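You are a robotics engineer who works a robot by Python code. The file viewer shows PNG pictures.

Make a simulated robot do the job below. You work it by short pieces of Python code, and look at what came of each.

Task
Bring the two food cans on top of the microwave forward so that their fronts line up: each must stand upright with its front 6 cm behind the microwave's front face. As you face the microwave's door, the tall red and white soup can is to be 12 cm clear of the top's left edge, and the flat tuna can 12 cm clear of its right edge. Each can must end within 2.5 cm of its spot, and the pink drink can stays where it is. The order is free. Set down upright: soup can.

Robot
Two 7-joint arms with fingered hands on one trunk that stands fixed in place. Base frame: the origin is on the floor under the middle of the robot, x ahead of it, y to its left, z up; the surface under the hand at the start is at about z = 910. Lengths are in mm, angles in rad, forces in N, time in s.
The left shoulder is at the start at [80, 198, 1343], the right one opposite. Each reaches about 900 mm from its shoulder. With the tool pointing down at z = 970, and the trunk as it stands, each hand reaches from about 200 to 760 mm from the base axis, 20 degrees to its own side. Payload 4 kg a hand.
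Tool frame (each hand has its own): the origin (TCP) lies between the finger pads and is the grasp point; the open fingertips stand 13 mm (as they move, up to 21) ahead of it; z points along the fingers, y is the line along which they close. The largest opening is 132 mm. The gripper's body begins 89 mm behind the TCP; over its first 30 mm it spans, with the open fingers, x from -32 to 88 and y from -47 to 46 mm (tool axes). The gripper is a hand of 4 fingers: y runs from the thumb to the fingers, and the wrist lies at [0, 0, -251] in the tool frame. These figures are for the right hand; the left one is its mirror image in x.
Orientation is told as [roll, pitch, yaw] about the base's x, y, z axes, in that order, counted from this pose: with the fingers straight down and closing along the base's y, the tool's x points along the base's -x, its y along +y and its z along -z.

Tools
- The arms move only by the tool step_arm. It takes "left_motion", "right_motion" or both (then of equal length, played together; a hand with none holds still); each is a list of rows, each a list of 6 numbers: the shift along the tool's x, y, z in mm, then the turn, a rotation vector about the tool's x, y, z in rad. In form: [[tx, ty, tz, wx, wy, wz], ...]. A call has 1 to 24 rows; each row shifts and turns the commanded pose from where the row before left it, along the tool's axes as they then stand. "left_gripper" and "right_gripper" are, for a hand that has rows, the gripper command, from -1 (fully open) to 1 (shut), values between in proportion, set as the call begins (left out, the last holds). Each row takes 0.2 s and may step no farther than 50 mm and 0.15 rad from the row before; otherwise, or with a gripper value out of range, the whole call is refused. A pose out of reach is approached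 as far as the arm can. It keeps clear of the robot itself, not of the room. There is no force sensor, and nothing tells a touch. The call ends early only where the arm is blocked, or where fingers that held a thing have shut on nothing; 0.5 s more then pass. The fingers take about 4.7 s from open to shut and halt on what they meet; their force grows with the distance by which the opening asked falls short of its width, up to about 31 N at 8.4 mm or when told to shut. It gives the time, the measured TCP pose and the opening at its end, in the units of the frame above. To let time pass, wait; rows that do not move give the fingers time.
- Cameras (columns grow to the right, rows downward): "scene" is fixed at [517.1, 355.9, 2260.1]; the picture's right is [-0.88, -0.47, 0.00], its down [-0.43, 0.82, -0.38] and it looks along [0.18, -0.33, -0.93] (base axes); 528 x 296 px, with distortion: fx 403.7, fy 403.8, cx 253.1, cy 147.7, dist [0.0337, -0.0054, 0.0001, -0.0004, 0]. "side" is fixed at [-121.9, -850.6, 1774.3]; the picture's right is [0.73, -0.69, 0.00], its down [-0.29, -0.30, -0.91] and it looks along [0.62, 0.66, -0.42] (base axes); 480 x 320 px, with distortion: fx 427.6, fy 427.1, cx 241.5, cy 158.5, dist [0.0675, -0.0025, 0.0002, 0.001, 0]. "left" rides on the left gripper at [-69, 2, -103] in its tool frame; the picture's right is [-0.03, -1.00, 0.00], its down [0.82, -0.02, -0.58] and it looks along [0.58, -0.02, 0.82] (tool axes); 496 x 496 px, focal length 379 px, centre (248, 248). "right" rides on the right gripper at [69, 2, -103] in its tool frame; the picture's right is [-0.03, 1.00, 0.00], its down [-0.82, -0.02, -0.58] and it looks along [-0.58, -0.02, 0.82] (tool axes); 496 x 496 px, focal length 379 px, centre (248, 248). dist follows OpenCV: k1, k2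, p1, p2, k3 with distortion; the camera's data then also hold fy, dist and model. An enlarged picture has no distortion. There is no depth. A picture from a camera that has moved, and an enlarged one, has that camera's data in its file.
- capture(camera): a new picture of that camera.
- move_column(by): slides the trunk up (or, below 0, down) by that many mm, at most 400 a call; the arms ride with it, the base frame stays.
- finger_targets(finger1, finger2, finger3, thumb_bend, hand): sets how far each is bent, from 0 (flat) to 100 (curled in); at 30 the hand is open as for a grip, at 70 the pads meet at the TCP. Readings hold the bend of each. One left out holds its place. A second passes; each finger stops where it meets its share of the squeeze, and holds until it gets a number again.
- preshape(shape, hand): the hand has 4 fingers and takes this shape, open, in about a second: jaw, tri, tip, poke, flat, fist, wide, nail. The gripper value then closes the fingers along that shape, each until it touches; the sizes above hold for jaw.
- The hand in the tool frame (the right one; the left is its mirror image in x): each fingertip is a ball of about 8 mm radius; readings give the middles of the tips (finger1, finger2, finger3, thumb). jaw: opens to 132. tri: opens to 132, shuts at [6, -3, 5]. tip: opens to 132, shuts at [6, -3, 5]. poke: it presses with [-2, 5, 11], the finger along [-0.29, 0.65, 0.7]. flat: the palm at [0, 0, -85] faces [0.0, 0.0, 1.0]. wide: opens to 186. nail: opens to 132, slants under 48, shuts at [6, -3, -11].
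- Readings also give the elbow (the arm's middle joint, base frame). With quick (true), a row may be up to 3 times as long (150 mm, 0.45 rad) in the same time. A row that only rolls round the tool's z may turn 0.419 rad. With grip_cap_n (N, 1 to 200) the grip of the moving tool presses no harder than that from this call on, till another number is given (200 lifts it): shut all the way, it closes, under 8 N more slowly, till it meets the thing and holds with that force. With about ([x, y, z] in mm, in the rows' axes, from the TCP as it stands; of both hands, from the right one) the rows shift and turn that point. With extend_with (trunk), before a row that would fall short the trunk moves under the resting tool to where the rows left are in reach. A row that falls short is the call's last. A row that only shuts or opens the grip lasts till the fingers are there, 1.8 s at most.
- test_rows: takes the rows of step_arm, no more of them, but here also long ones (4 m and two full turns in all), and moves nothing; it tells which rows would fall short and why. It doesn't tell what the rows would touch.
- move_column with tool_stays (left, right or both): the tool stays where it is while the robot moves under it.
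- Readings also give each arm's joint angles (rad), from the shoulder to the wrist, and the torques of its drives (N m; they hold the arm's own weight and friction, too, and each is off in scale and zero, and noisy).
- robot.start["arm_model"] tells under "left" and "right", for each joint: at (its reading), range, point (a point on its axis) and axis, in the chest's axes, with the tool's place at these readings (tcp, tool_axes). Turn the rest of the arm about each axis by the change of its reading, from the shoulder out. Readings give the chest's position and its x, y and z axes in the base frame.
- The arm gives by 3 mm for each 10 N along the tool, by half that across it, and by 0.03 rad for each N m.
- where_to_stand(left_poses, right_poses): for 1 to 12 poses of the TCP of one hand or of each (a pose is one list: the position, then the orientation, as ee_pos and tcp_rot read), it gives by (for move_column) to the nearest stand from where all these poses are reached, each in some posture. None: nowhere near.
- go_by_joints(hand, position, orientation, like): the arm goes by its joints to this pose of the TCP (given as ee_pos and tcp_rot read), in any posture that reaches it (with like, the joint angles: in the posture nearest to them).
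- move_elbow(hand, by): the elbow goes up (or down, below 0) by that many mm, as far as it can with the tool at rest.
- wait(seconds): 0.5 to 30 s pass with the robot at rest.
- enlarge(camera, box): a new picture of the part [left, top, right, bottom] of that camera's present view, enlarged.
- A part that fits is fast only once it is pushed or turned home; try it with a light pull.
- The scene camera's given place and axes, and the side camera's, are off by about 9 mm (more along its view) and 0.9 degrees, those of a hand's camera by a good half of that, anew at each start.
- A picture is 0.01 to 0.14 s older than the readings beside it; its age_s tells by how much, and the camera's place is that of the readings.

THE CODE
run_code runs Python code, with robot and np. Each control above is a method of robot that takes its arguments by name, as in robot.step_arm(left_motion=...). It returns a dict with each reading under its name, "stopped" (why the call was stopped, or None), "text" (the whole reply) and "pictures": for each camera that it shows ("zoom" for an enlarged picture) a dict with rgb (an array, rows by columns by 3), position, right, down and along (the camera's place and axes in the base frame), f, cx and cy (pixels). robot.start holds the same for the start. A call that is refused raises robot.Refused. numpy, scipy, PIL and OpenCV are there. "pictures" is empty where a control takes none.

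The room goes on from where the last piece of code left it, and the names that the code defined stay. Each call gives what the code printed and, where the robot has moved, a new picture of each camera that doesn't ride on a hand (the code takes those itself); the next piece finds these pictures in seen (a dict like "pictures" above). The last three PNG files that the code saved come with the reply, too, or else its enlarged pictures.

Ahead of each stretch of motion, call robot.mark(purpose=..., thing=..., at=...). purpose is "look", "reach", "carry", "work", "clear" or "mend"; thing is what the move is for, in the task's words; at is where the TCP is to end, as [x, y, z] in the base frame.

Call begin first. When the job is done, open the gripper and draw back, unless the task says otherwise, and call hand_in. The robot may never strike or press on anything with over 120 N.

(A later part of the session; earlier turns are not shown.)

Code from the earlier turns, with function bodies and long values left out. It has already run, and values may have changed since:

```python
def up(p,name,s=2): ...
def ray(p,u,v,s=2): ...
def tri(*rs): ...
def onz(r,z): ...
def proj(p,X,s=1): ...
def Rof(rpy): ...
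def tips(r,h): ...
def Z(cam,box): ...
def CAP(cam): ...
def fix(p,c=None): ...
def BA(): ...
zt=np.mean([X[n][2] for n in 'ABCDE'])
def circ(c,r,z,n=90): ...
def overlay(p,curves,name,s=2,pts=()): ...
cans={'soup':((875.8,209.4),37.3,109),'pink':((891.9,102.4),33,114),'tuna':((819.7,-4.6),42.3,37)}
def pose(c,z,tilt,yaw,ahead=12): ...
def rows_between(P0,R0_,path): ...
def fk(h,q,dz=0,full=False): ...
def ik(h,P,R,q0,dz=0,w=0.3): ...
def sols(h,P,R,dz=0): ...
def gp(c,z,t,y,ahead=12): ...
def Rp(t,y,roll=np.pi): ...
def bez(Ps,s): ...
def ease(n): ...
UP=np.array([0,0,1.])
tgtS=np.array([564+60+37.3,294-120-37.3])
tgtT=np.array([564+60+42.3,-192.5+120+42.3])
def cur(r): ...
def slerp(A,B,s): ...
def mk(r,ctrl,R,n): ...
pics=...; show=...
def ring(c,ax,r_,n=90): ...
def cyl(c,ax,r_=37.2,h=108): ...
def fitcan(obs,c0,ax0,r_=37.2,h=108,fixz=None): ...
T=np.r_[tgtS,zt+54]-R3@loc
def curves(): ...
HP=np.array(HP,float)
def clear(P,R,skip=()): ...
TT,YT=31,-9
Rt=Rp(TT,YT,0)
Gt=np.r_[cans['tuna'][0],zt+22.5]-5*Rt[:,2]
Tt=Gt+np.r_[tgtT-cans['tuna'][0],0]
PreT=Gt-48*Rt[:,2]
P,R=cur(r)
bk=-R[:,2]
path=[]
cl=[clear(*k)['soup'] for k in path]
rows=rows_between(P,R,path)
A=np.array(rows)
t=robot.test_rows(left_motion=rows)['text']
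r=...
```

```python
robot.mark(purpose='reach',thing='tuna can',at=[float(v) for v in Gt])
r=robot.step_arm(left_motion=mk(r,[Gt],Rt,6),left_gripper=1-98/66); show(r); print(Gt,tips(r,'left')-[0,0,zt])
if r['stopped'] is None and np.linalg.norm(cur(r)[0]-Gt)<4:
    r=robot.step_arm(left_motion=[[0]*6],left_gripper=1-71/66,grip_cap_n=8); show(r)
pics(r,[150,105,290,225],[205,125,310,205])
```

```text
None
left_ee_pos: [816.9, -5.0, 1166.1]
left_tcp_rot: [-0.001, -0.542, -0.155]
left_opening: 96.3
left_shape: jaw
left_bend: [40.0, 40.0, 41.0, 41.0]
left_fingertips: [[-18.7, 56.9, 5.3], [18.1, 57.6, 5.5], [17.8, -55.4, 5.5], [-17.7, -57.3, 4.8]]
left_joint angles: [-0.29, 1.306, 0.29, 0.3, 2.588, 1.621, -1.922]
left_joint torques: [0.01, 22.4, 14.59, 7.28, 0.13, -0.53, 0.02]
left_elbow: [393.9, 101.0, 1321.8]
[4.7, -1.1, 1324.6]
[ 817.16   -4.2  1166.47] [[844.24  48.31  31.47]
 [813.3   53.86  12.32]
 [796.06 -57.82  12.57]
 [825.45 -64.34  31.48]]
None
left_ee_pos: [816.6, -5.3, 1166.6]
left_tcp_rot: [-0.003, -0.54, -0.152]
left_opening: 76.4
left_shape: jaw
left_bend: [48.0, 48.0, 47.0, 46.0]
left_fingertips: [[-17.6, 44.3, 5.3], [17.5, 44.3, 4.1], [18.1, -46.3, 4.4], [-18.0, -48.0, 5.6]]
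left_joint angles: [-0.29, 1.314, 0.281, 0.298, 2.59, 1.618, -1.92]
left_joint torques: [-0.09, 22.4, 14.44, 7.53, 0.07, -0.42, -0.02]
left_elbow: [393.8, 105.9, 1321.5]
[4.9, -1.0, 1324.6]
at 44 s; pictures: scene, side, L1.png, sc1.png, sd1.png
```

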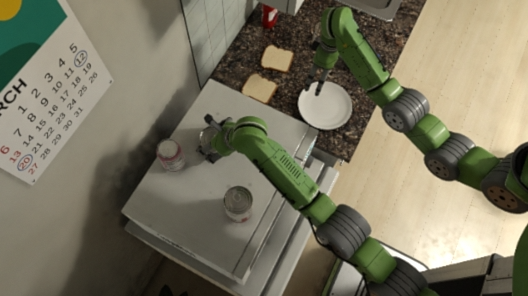

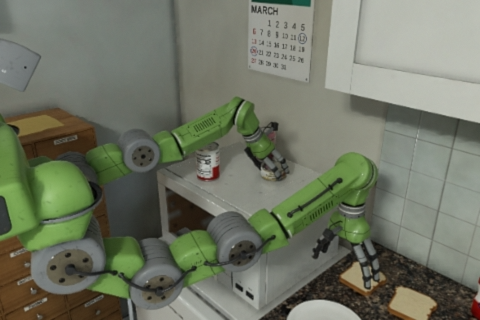

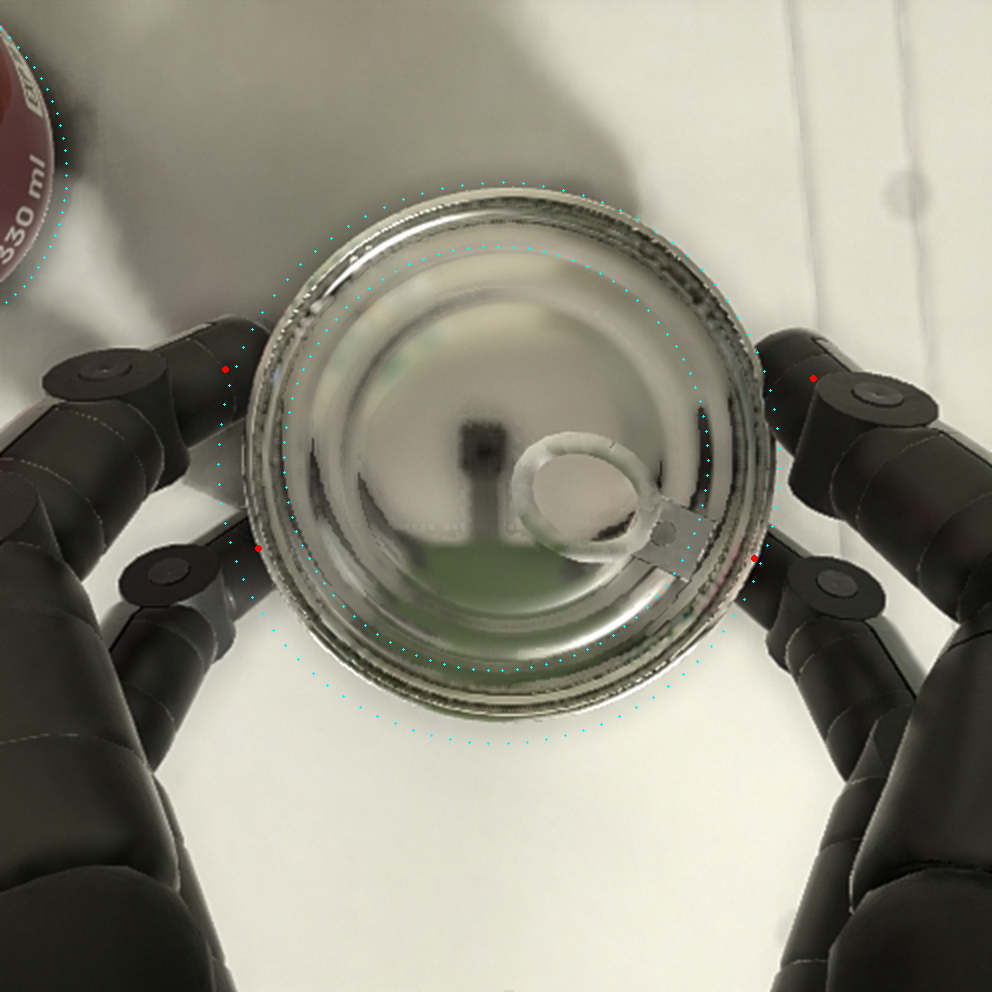

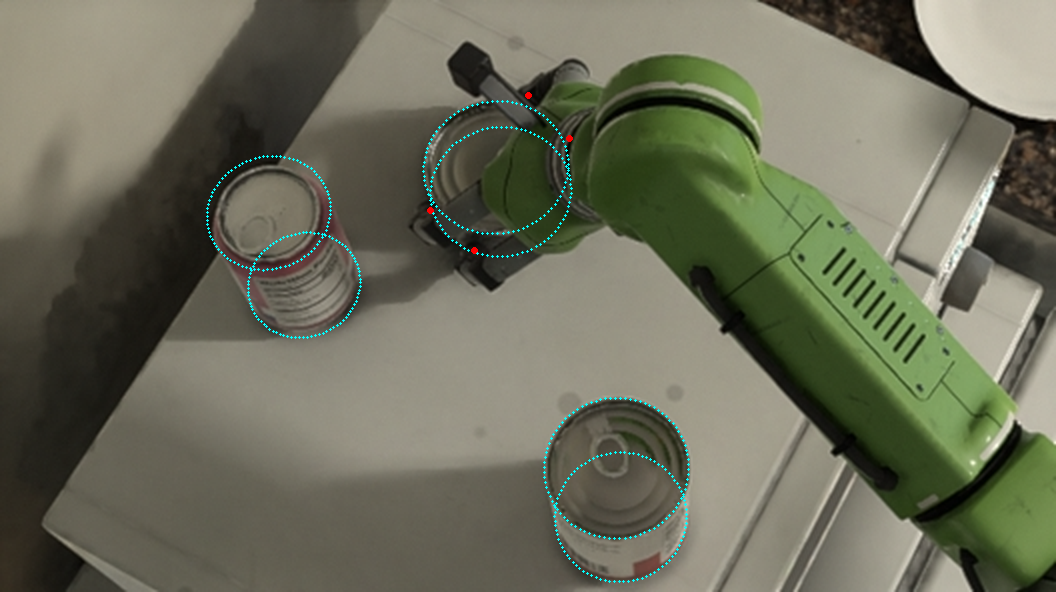

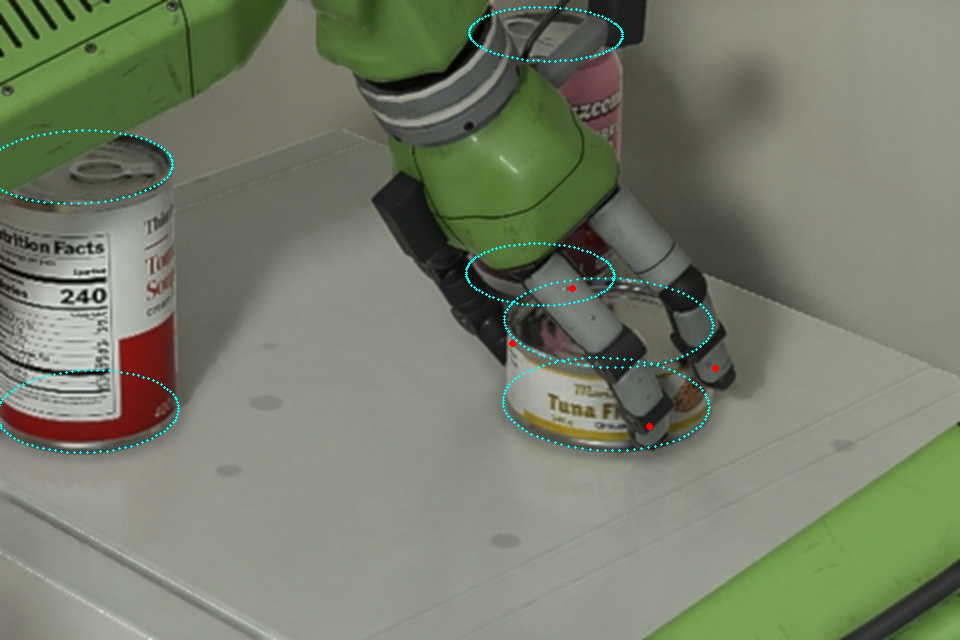

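```python
PG,RG=cur(r); Tt=PG+np.r_[tgtT-cans['tuna'][0],0.5]
rows=mk(r,[Tt],RG,13)
t=robot.test_rows(left_motion=rows)['text']; print(t)
if t.startswith('every'):
    robot.mark(purpose='carry',thing='tuna can',at=[float(v) for v in Tt])
    r=robot.step_arm(left_motion=rows); show(r); print(Tt)
    cans['tuna']=(tuple(tgtT),42.3,37)
    pics(r,[190,110,330,230],[180,135,290,215])
```

```text
every row is in reach
left fingertips at the last pose, as now bent (base frame): [[689.0, 10.0, 1171.0], [658.0, 15.0, 1152.0], [644.0, -74.0, 1152.0], [674.0, -81.0, 1171.0]]
None
left_ee_pos: [663.9, -30.2, 1165.8]
left_tcp_rot: [-0.006, -0.541, -0.151]
left_opening: 75.8
left_shape: jaw
left_bend: [48.0, 48.0, 47.0, 46.0]
left_fingertips: [[-17.6, 44.3, 5.3], [17.5, 44.3, 4.1], [18.1, -46.3, 4.4], [-18.2, -47.1, 4.8]]
left_joint angles: [-0.428, 0.438, 1.176, 0.649, 2.255, 2.154, -2.103]
left_joint torques: [-0.58, 14.73, 11.83, 5.51, 0.13, 0.05, -0.08]
left_elbow: [294.6, 98.4, 1217.9]
[4.2, -1.4, 1325.2]
[ 663.2  -30.9 1167.1]
at 47 s; pictures: scene, side, L1.png, sc1.png, sd1.png
```

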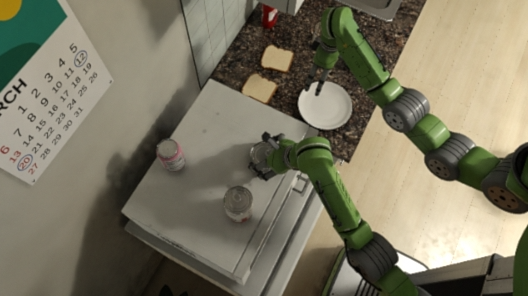

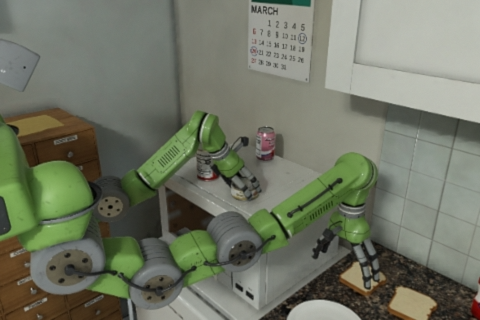

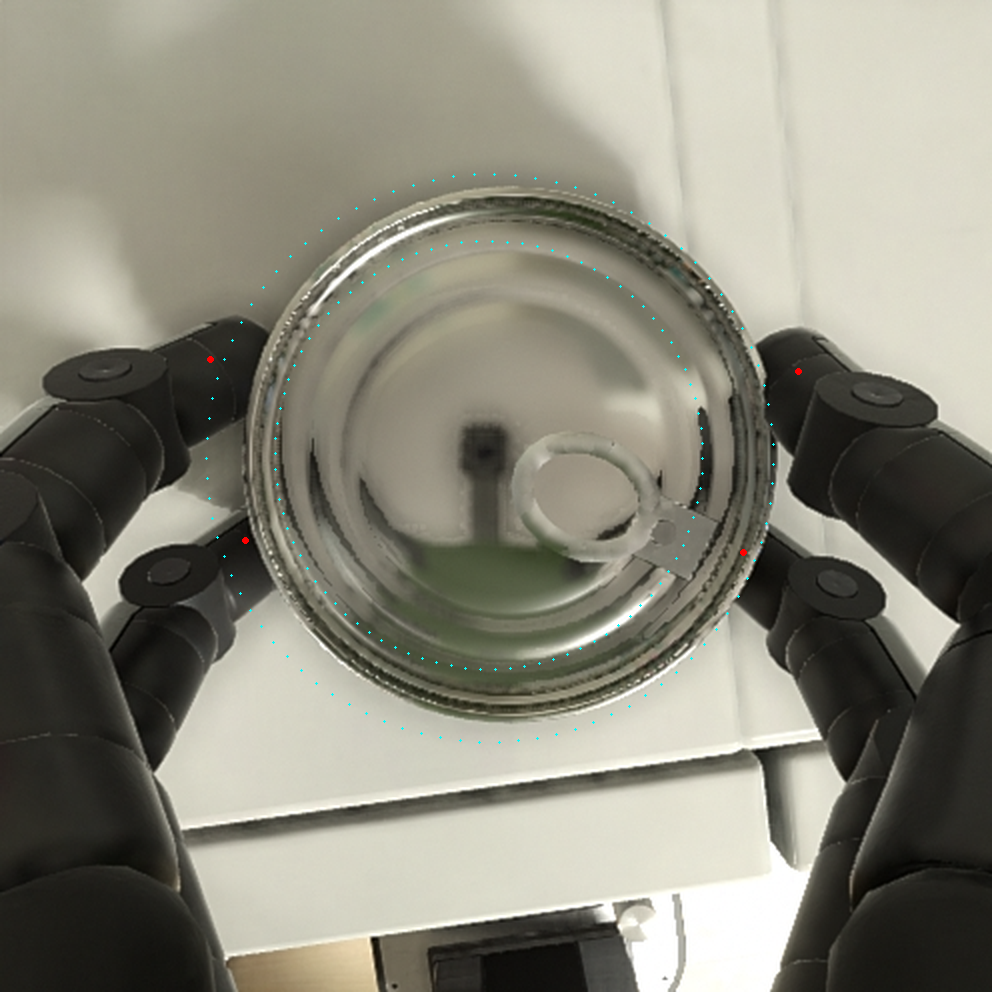

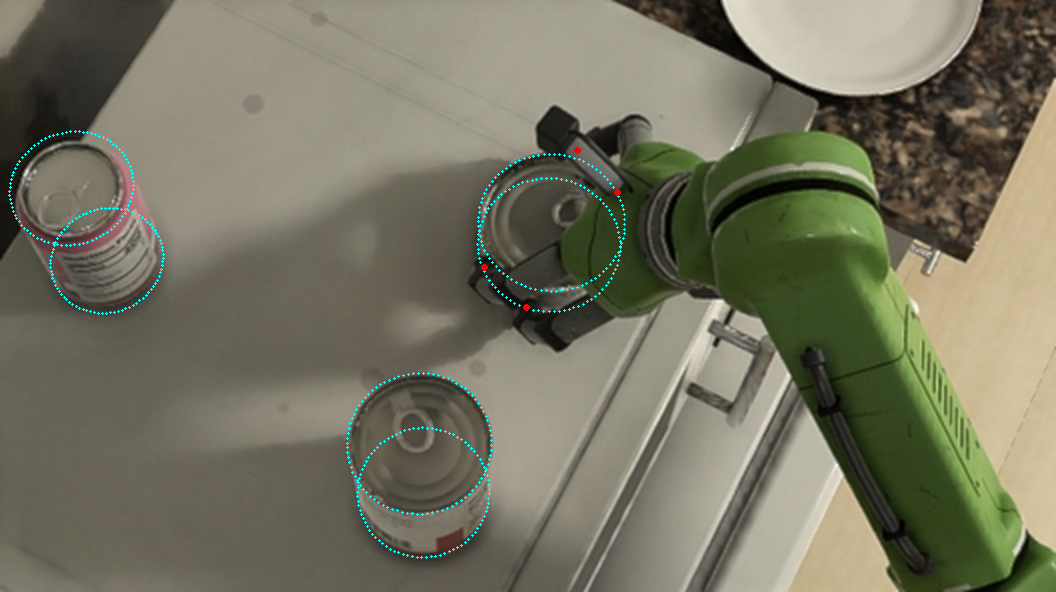

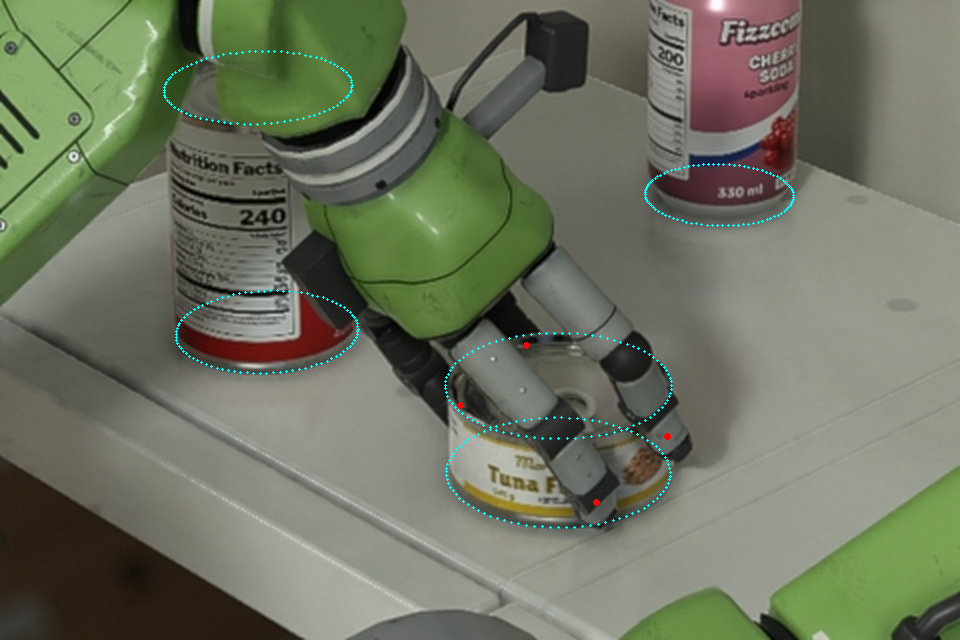

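```python
P,R=cur(r); E=P+np.array([-125,15,150])
rows=[[0]*6]*5+mk(r,[P-80*R[:,2],E],R,11)
t=robot.test_rows(left_motion=rows)['text']; print(t)
if t.startswith('every'):
    robot.mark(purpose='clear',thing='tuna can',at=[float(v) for v in E])
    r=robot.step_arm(left_motion=rows,left_gripper=-1); show(r)
    box=[np.linspace([*a,zt],[*b,zt],60) for a,b in[((564,294),(564,-192.5)),((564,294),(945,294)),((564,-192.5),(945,-192.5))]]
    tg=[circ(c,r_,z) for c,r_,h in((tgtS,37.2,108.5),(tgtT,42.3,37),cans['pink']) for z in(zt,zt+h)]
    scp=Z('scene',[110,70,330,290]); overlay(scp,tg+box,'L1.png')
    sc2=Z('scene',[205,135,305,230]); overlay(sc2,tg+box,'sc1.png')
    sdp=Z('side',[180,120,290,215]); overlay(sdp,tg+box,'sd1.png')
```

```text
left hand would fall short: row 15, 16 (row 15: joint 3, 6 at its end (1 is at the shoulder); short by 8.0 mm and 0.0 rad; the last pose is in reach with the trunk moved by 50.0 mm; with extend_with the robot looks for a place from which the rows are in reach)
left fingertips at the last pose, as now bent (base frame): [[563.0, 25.0, 1321.0], [533.0, 29.0, 1302.0], [519.0, -60.0, 1302.0], [549.0, -66.0, 1321.0]]
at 47 s; pictures: scene, side
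```

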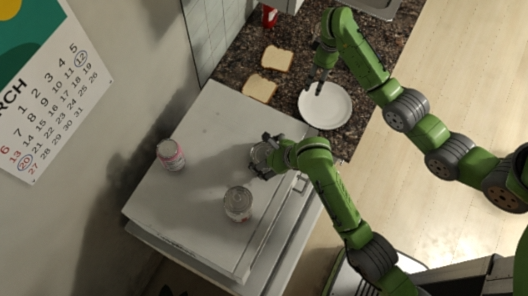

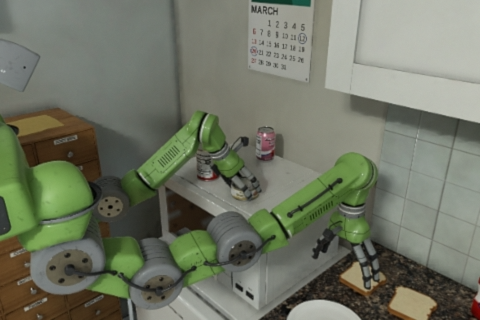

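```python
E=P+np.array([-110,8,145])
rows=[[0]*6]*5+mk(r,[P-80*R[:,2],E],Rp(44,-9,0),11)
t=robot.test_rows(left_motion=rows)['text']; print(t)
if t.startswith('every'):
    robot.mark(purpose='clear',thing='tuna can',at=[float(v) for v in E])
    r=robot.step_arm(left_motion=rows,left_gripper=-1); show(r)
    box=[np.linspace([*a,zt],[*b,zt],60) for a,b in[((564,294),(564,-192.5)),((564,294),(945,294)),((564,-192.5),(945,-192.5))]]
    tg=[circ(c,r_,z) for c,r_,h in((tgtS,37.2,108.5),(tgtT,42.3,37),cans['pink']) for z in(zt,zt+h)]
    scp=Z('scene',[110,70,330,290]); overlay(scp,tg+box,'L1.png')
    sc2=Z('scene',[205,135,305,230]); overlay(sc2,tg+box,'sc1.png')
    sdp=Z('side',[180,120,290,215]); overlay(sdp,tg+box,'sd1.png')
```

```text
every row is in reach
left fingertips at the last pose, as now bent (base frame): [[577.0, 17.0, 1320.0], [551.0, 22.0, 1295.0], [537.0, -67.0, 1294.0], [562.0, -73.0, 1319.0]]
None
left_ee_pos: [553.2, -24.5, 1310.9]
left_tcp_rot: [0.005, -0.764, -0.164]
left_opening: 131.5
left_shape: jaw
left_bend: [30.0, 30.0, 30.0, 30.0]
left_fingertips: [[-17.8, 73.9, 6.7], [18.1, 74.4, 4.5], [17.8, -74.5, 6.4], [-17.9, -74.3, 5.9]]
left_joint angles: [-0.578, 0.178, 1.686, 0.791, 1.866, 2.48, -2.34]
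left_joint torques: [0.31, 11.7, 11.12, 5.02, -0.04, -0.52, 0.04]
left_elbow: [229.2, 100.2, 1240.0]
[4.7, -1.7, 1322.1]
at 53 s; pictures: scene, side, L1.png, sc1.png, sd1.png
```

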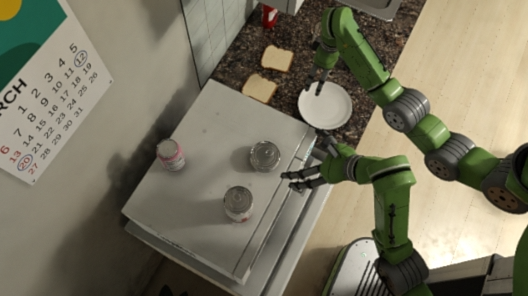

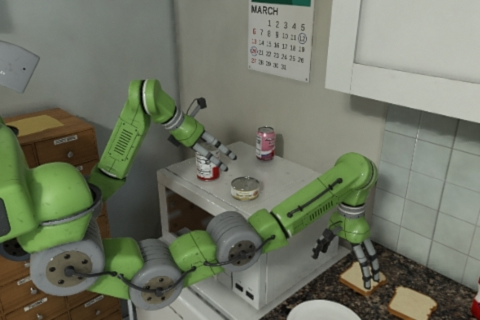

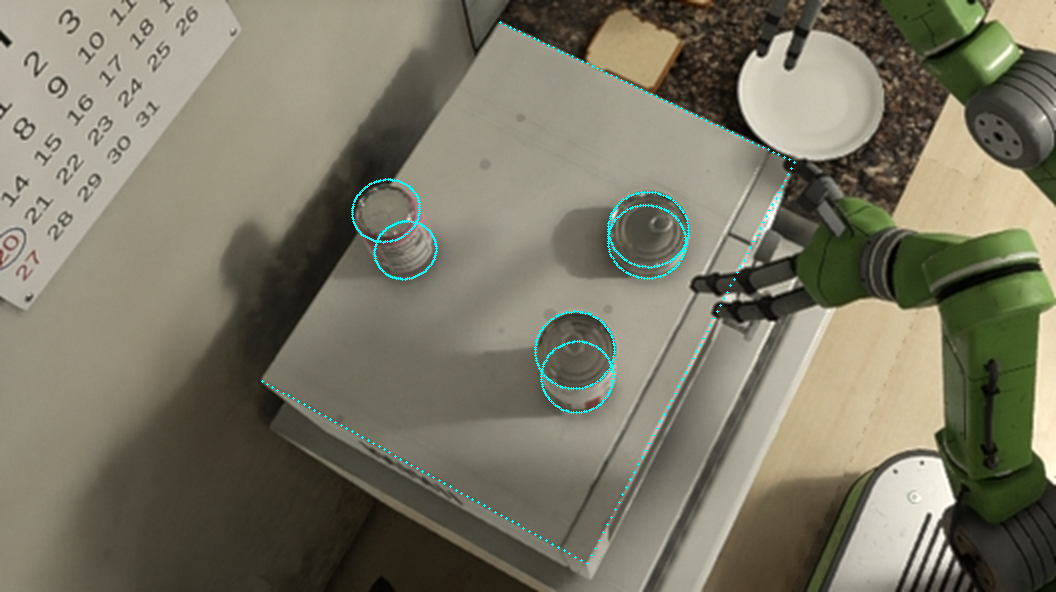

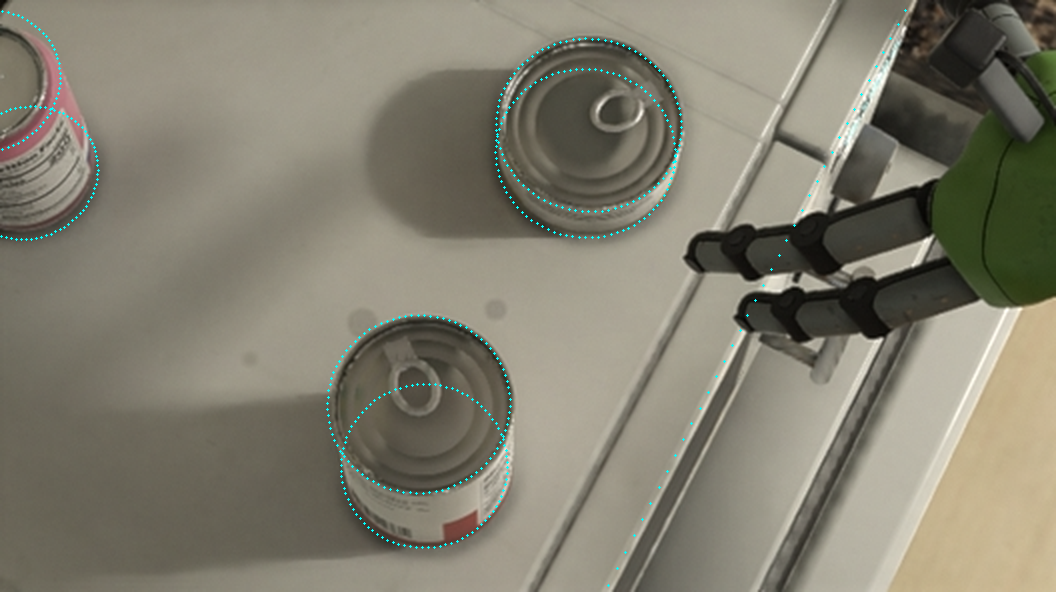

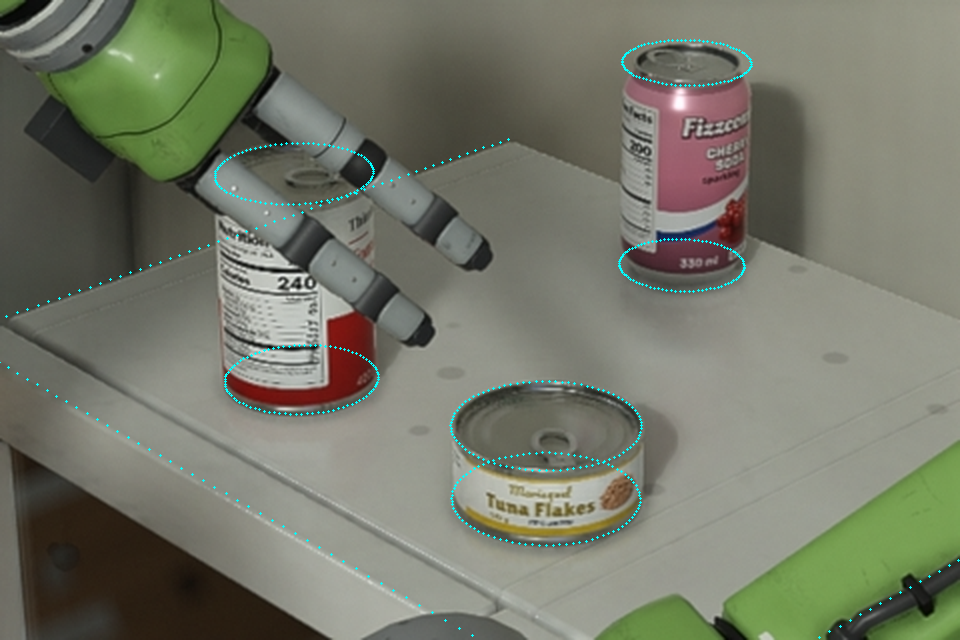

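Request:
hand_in()

```text
Handed in.
```

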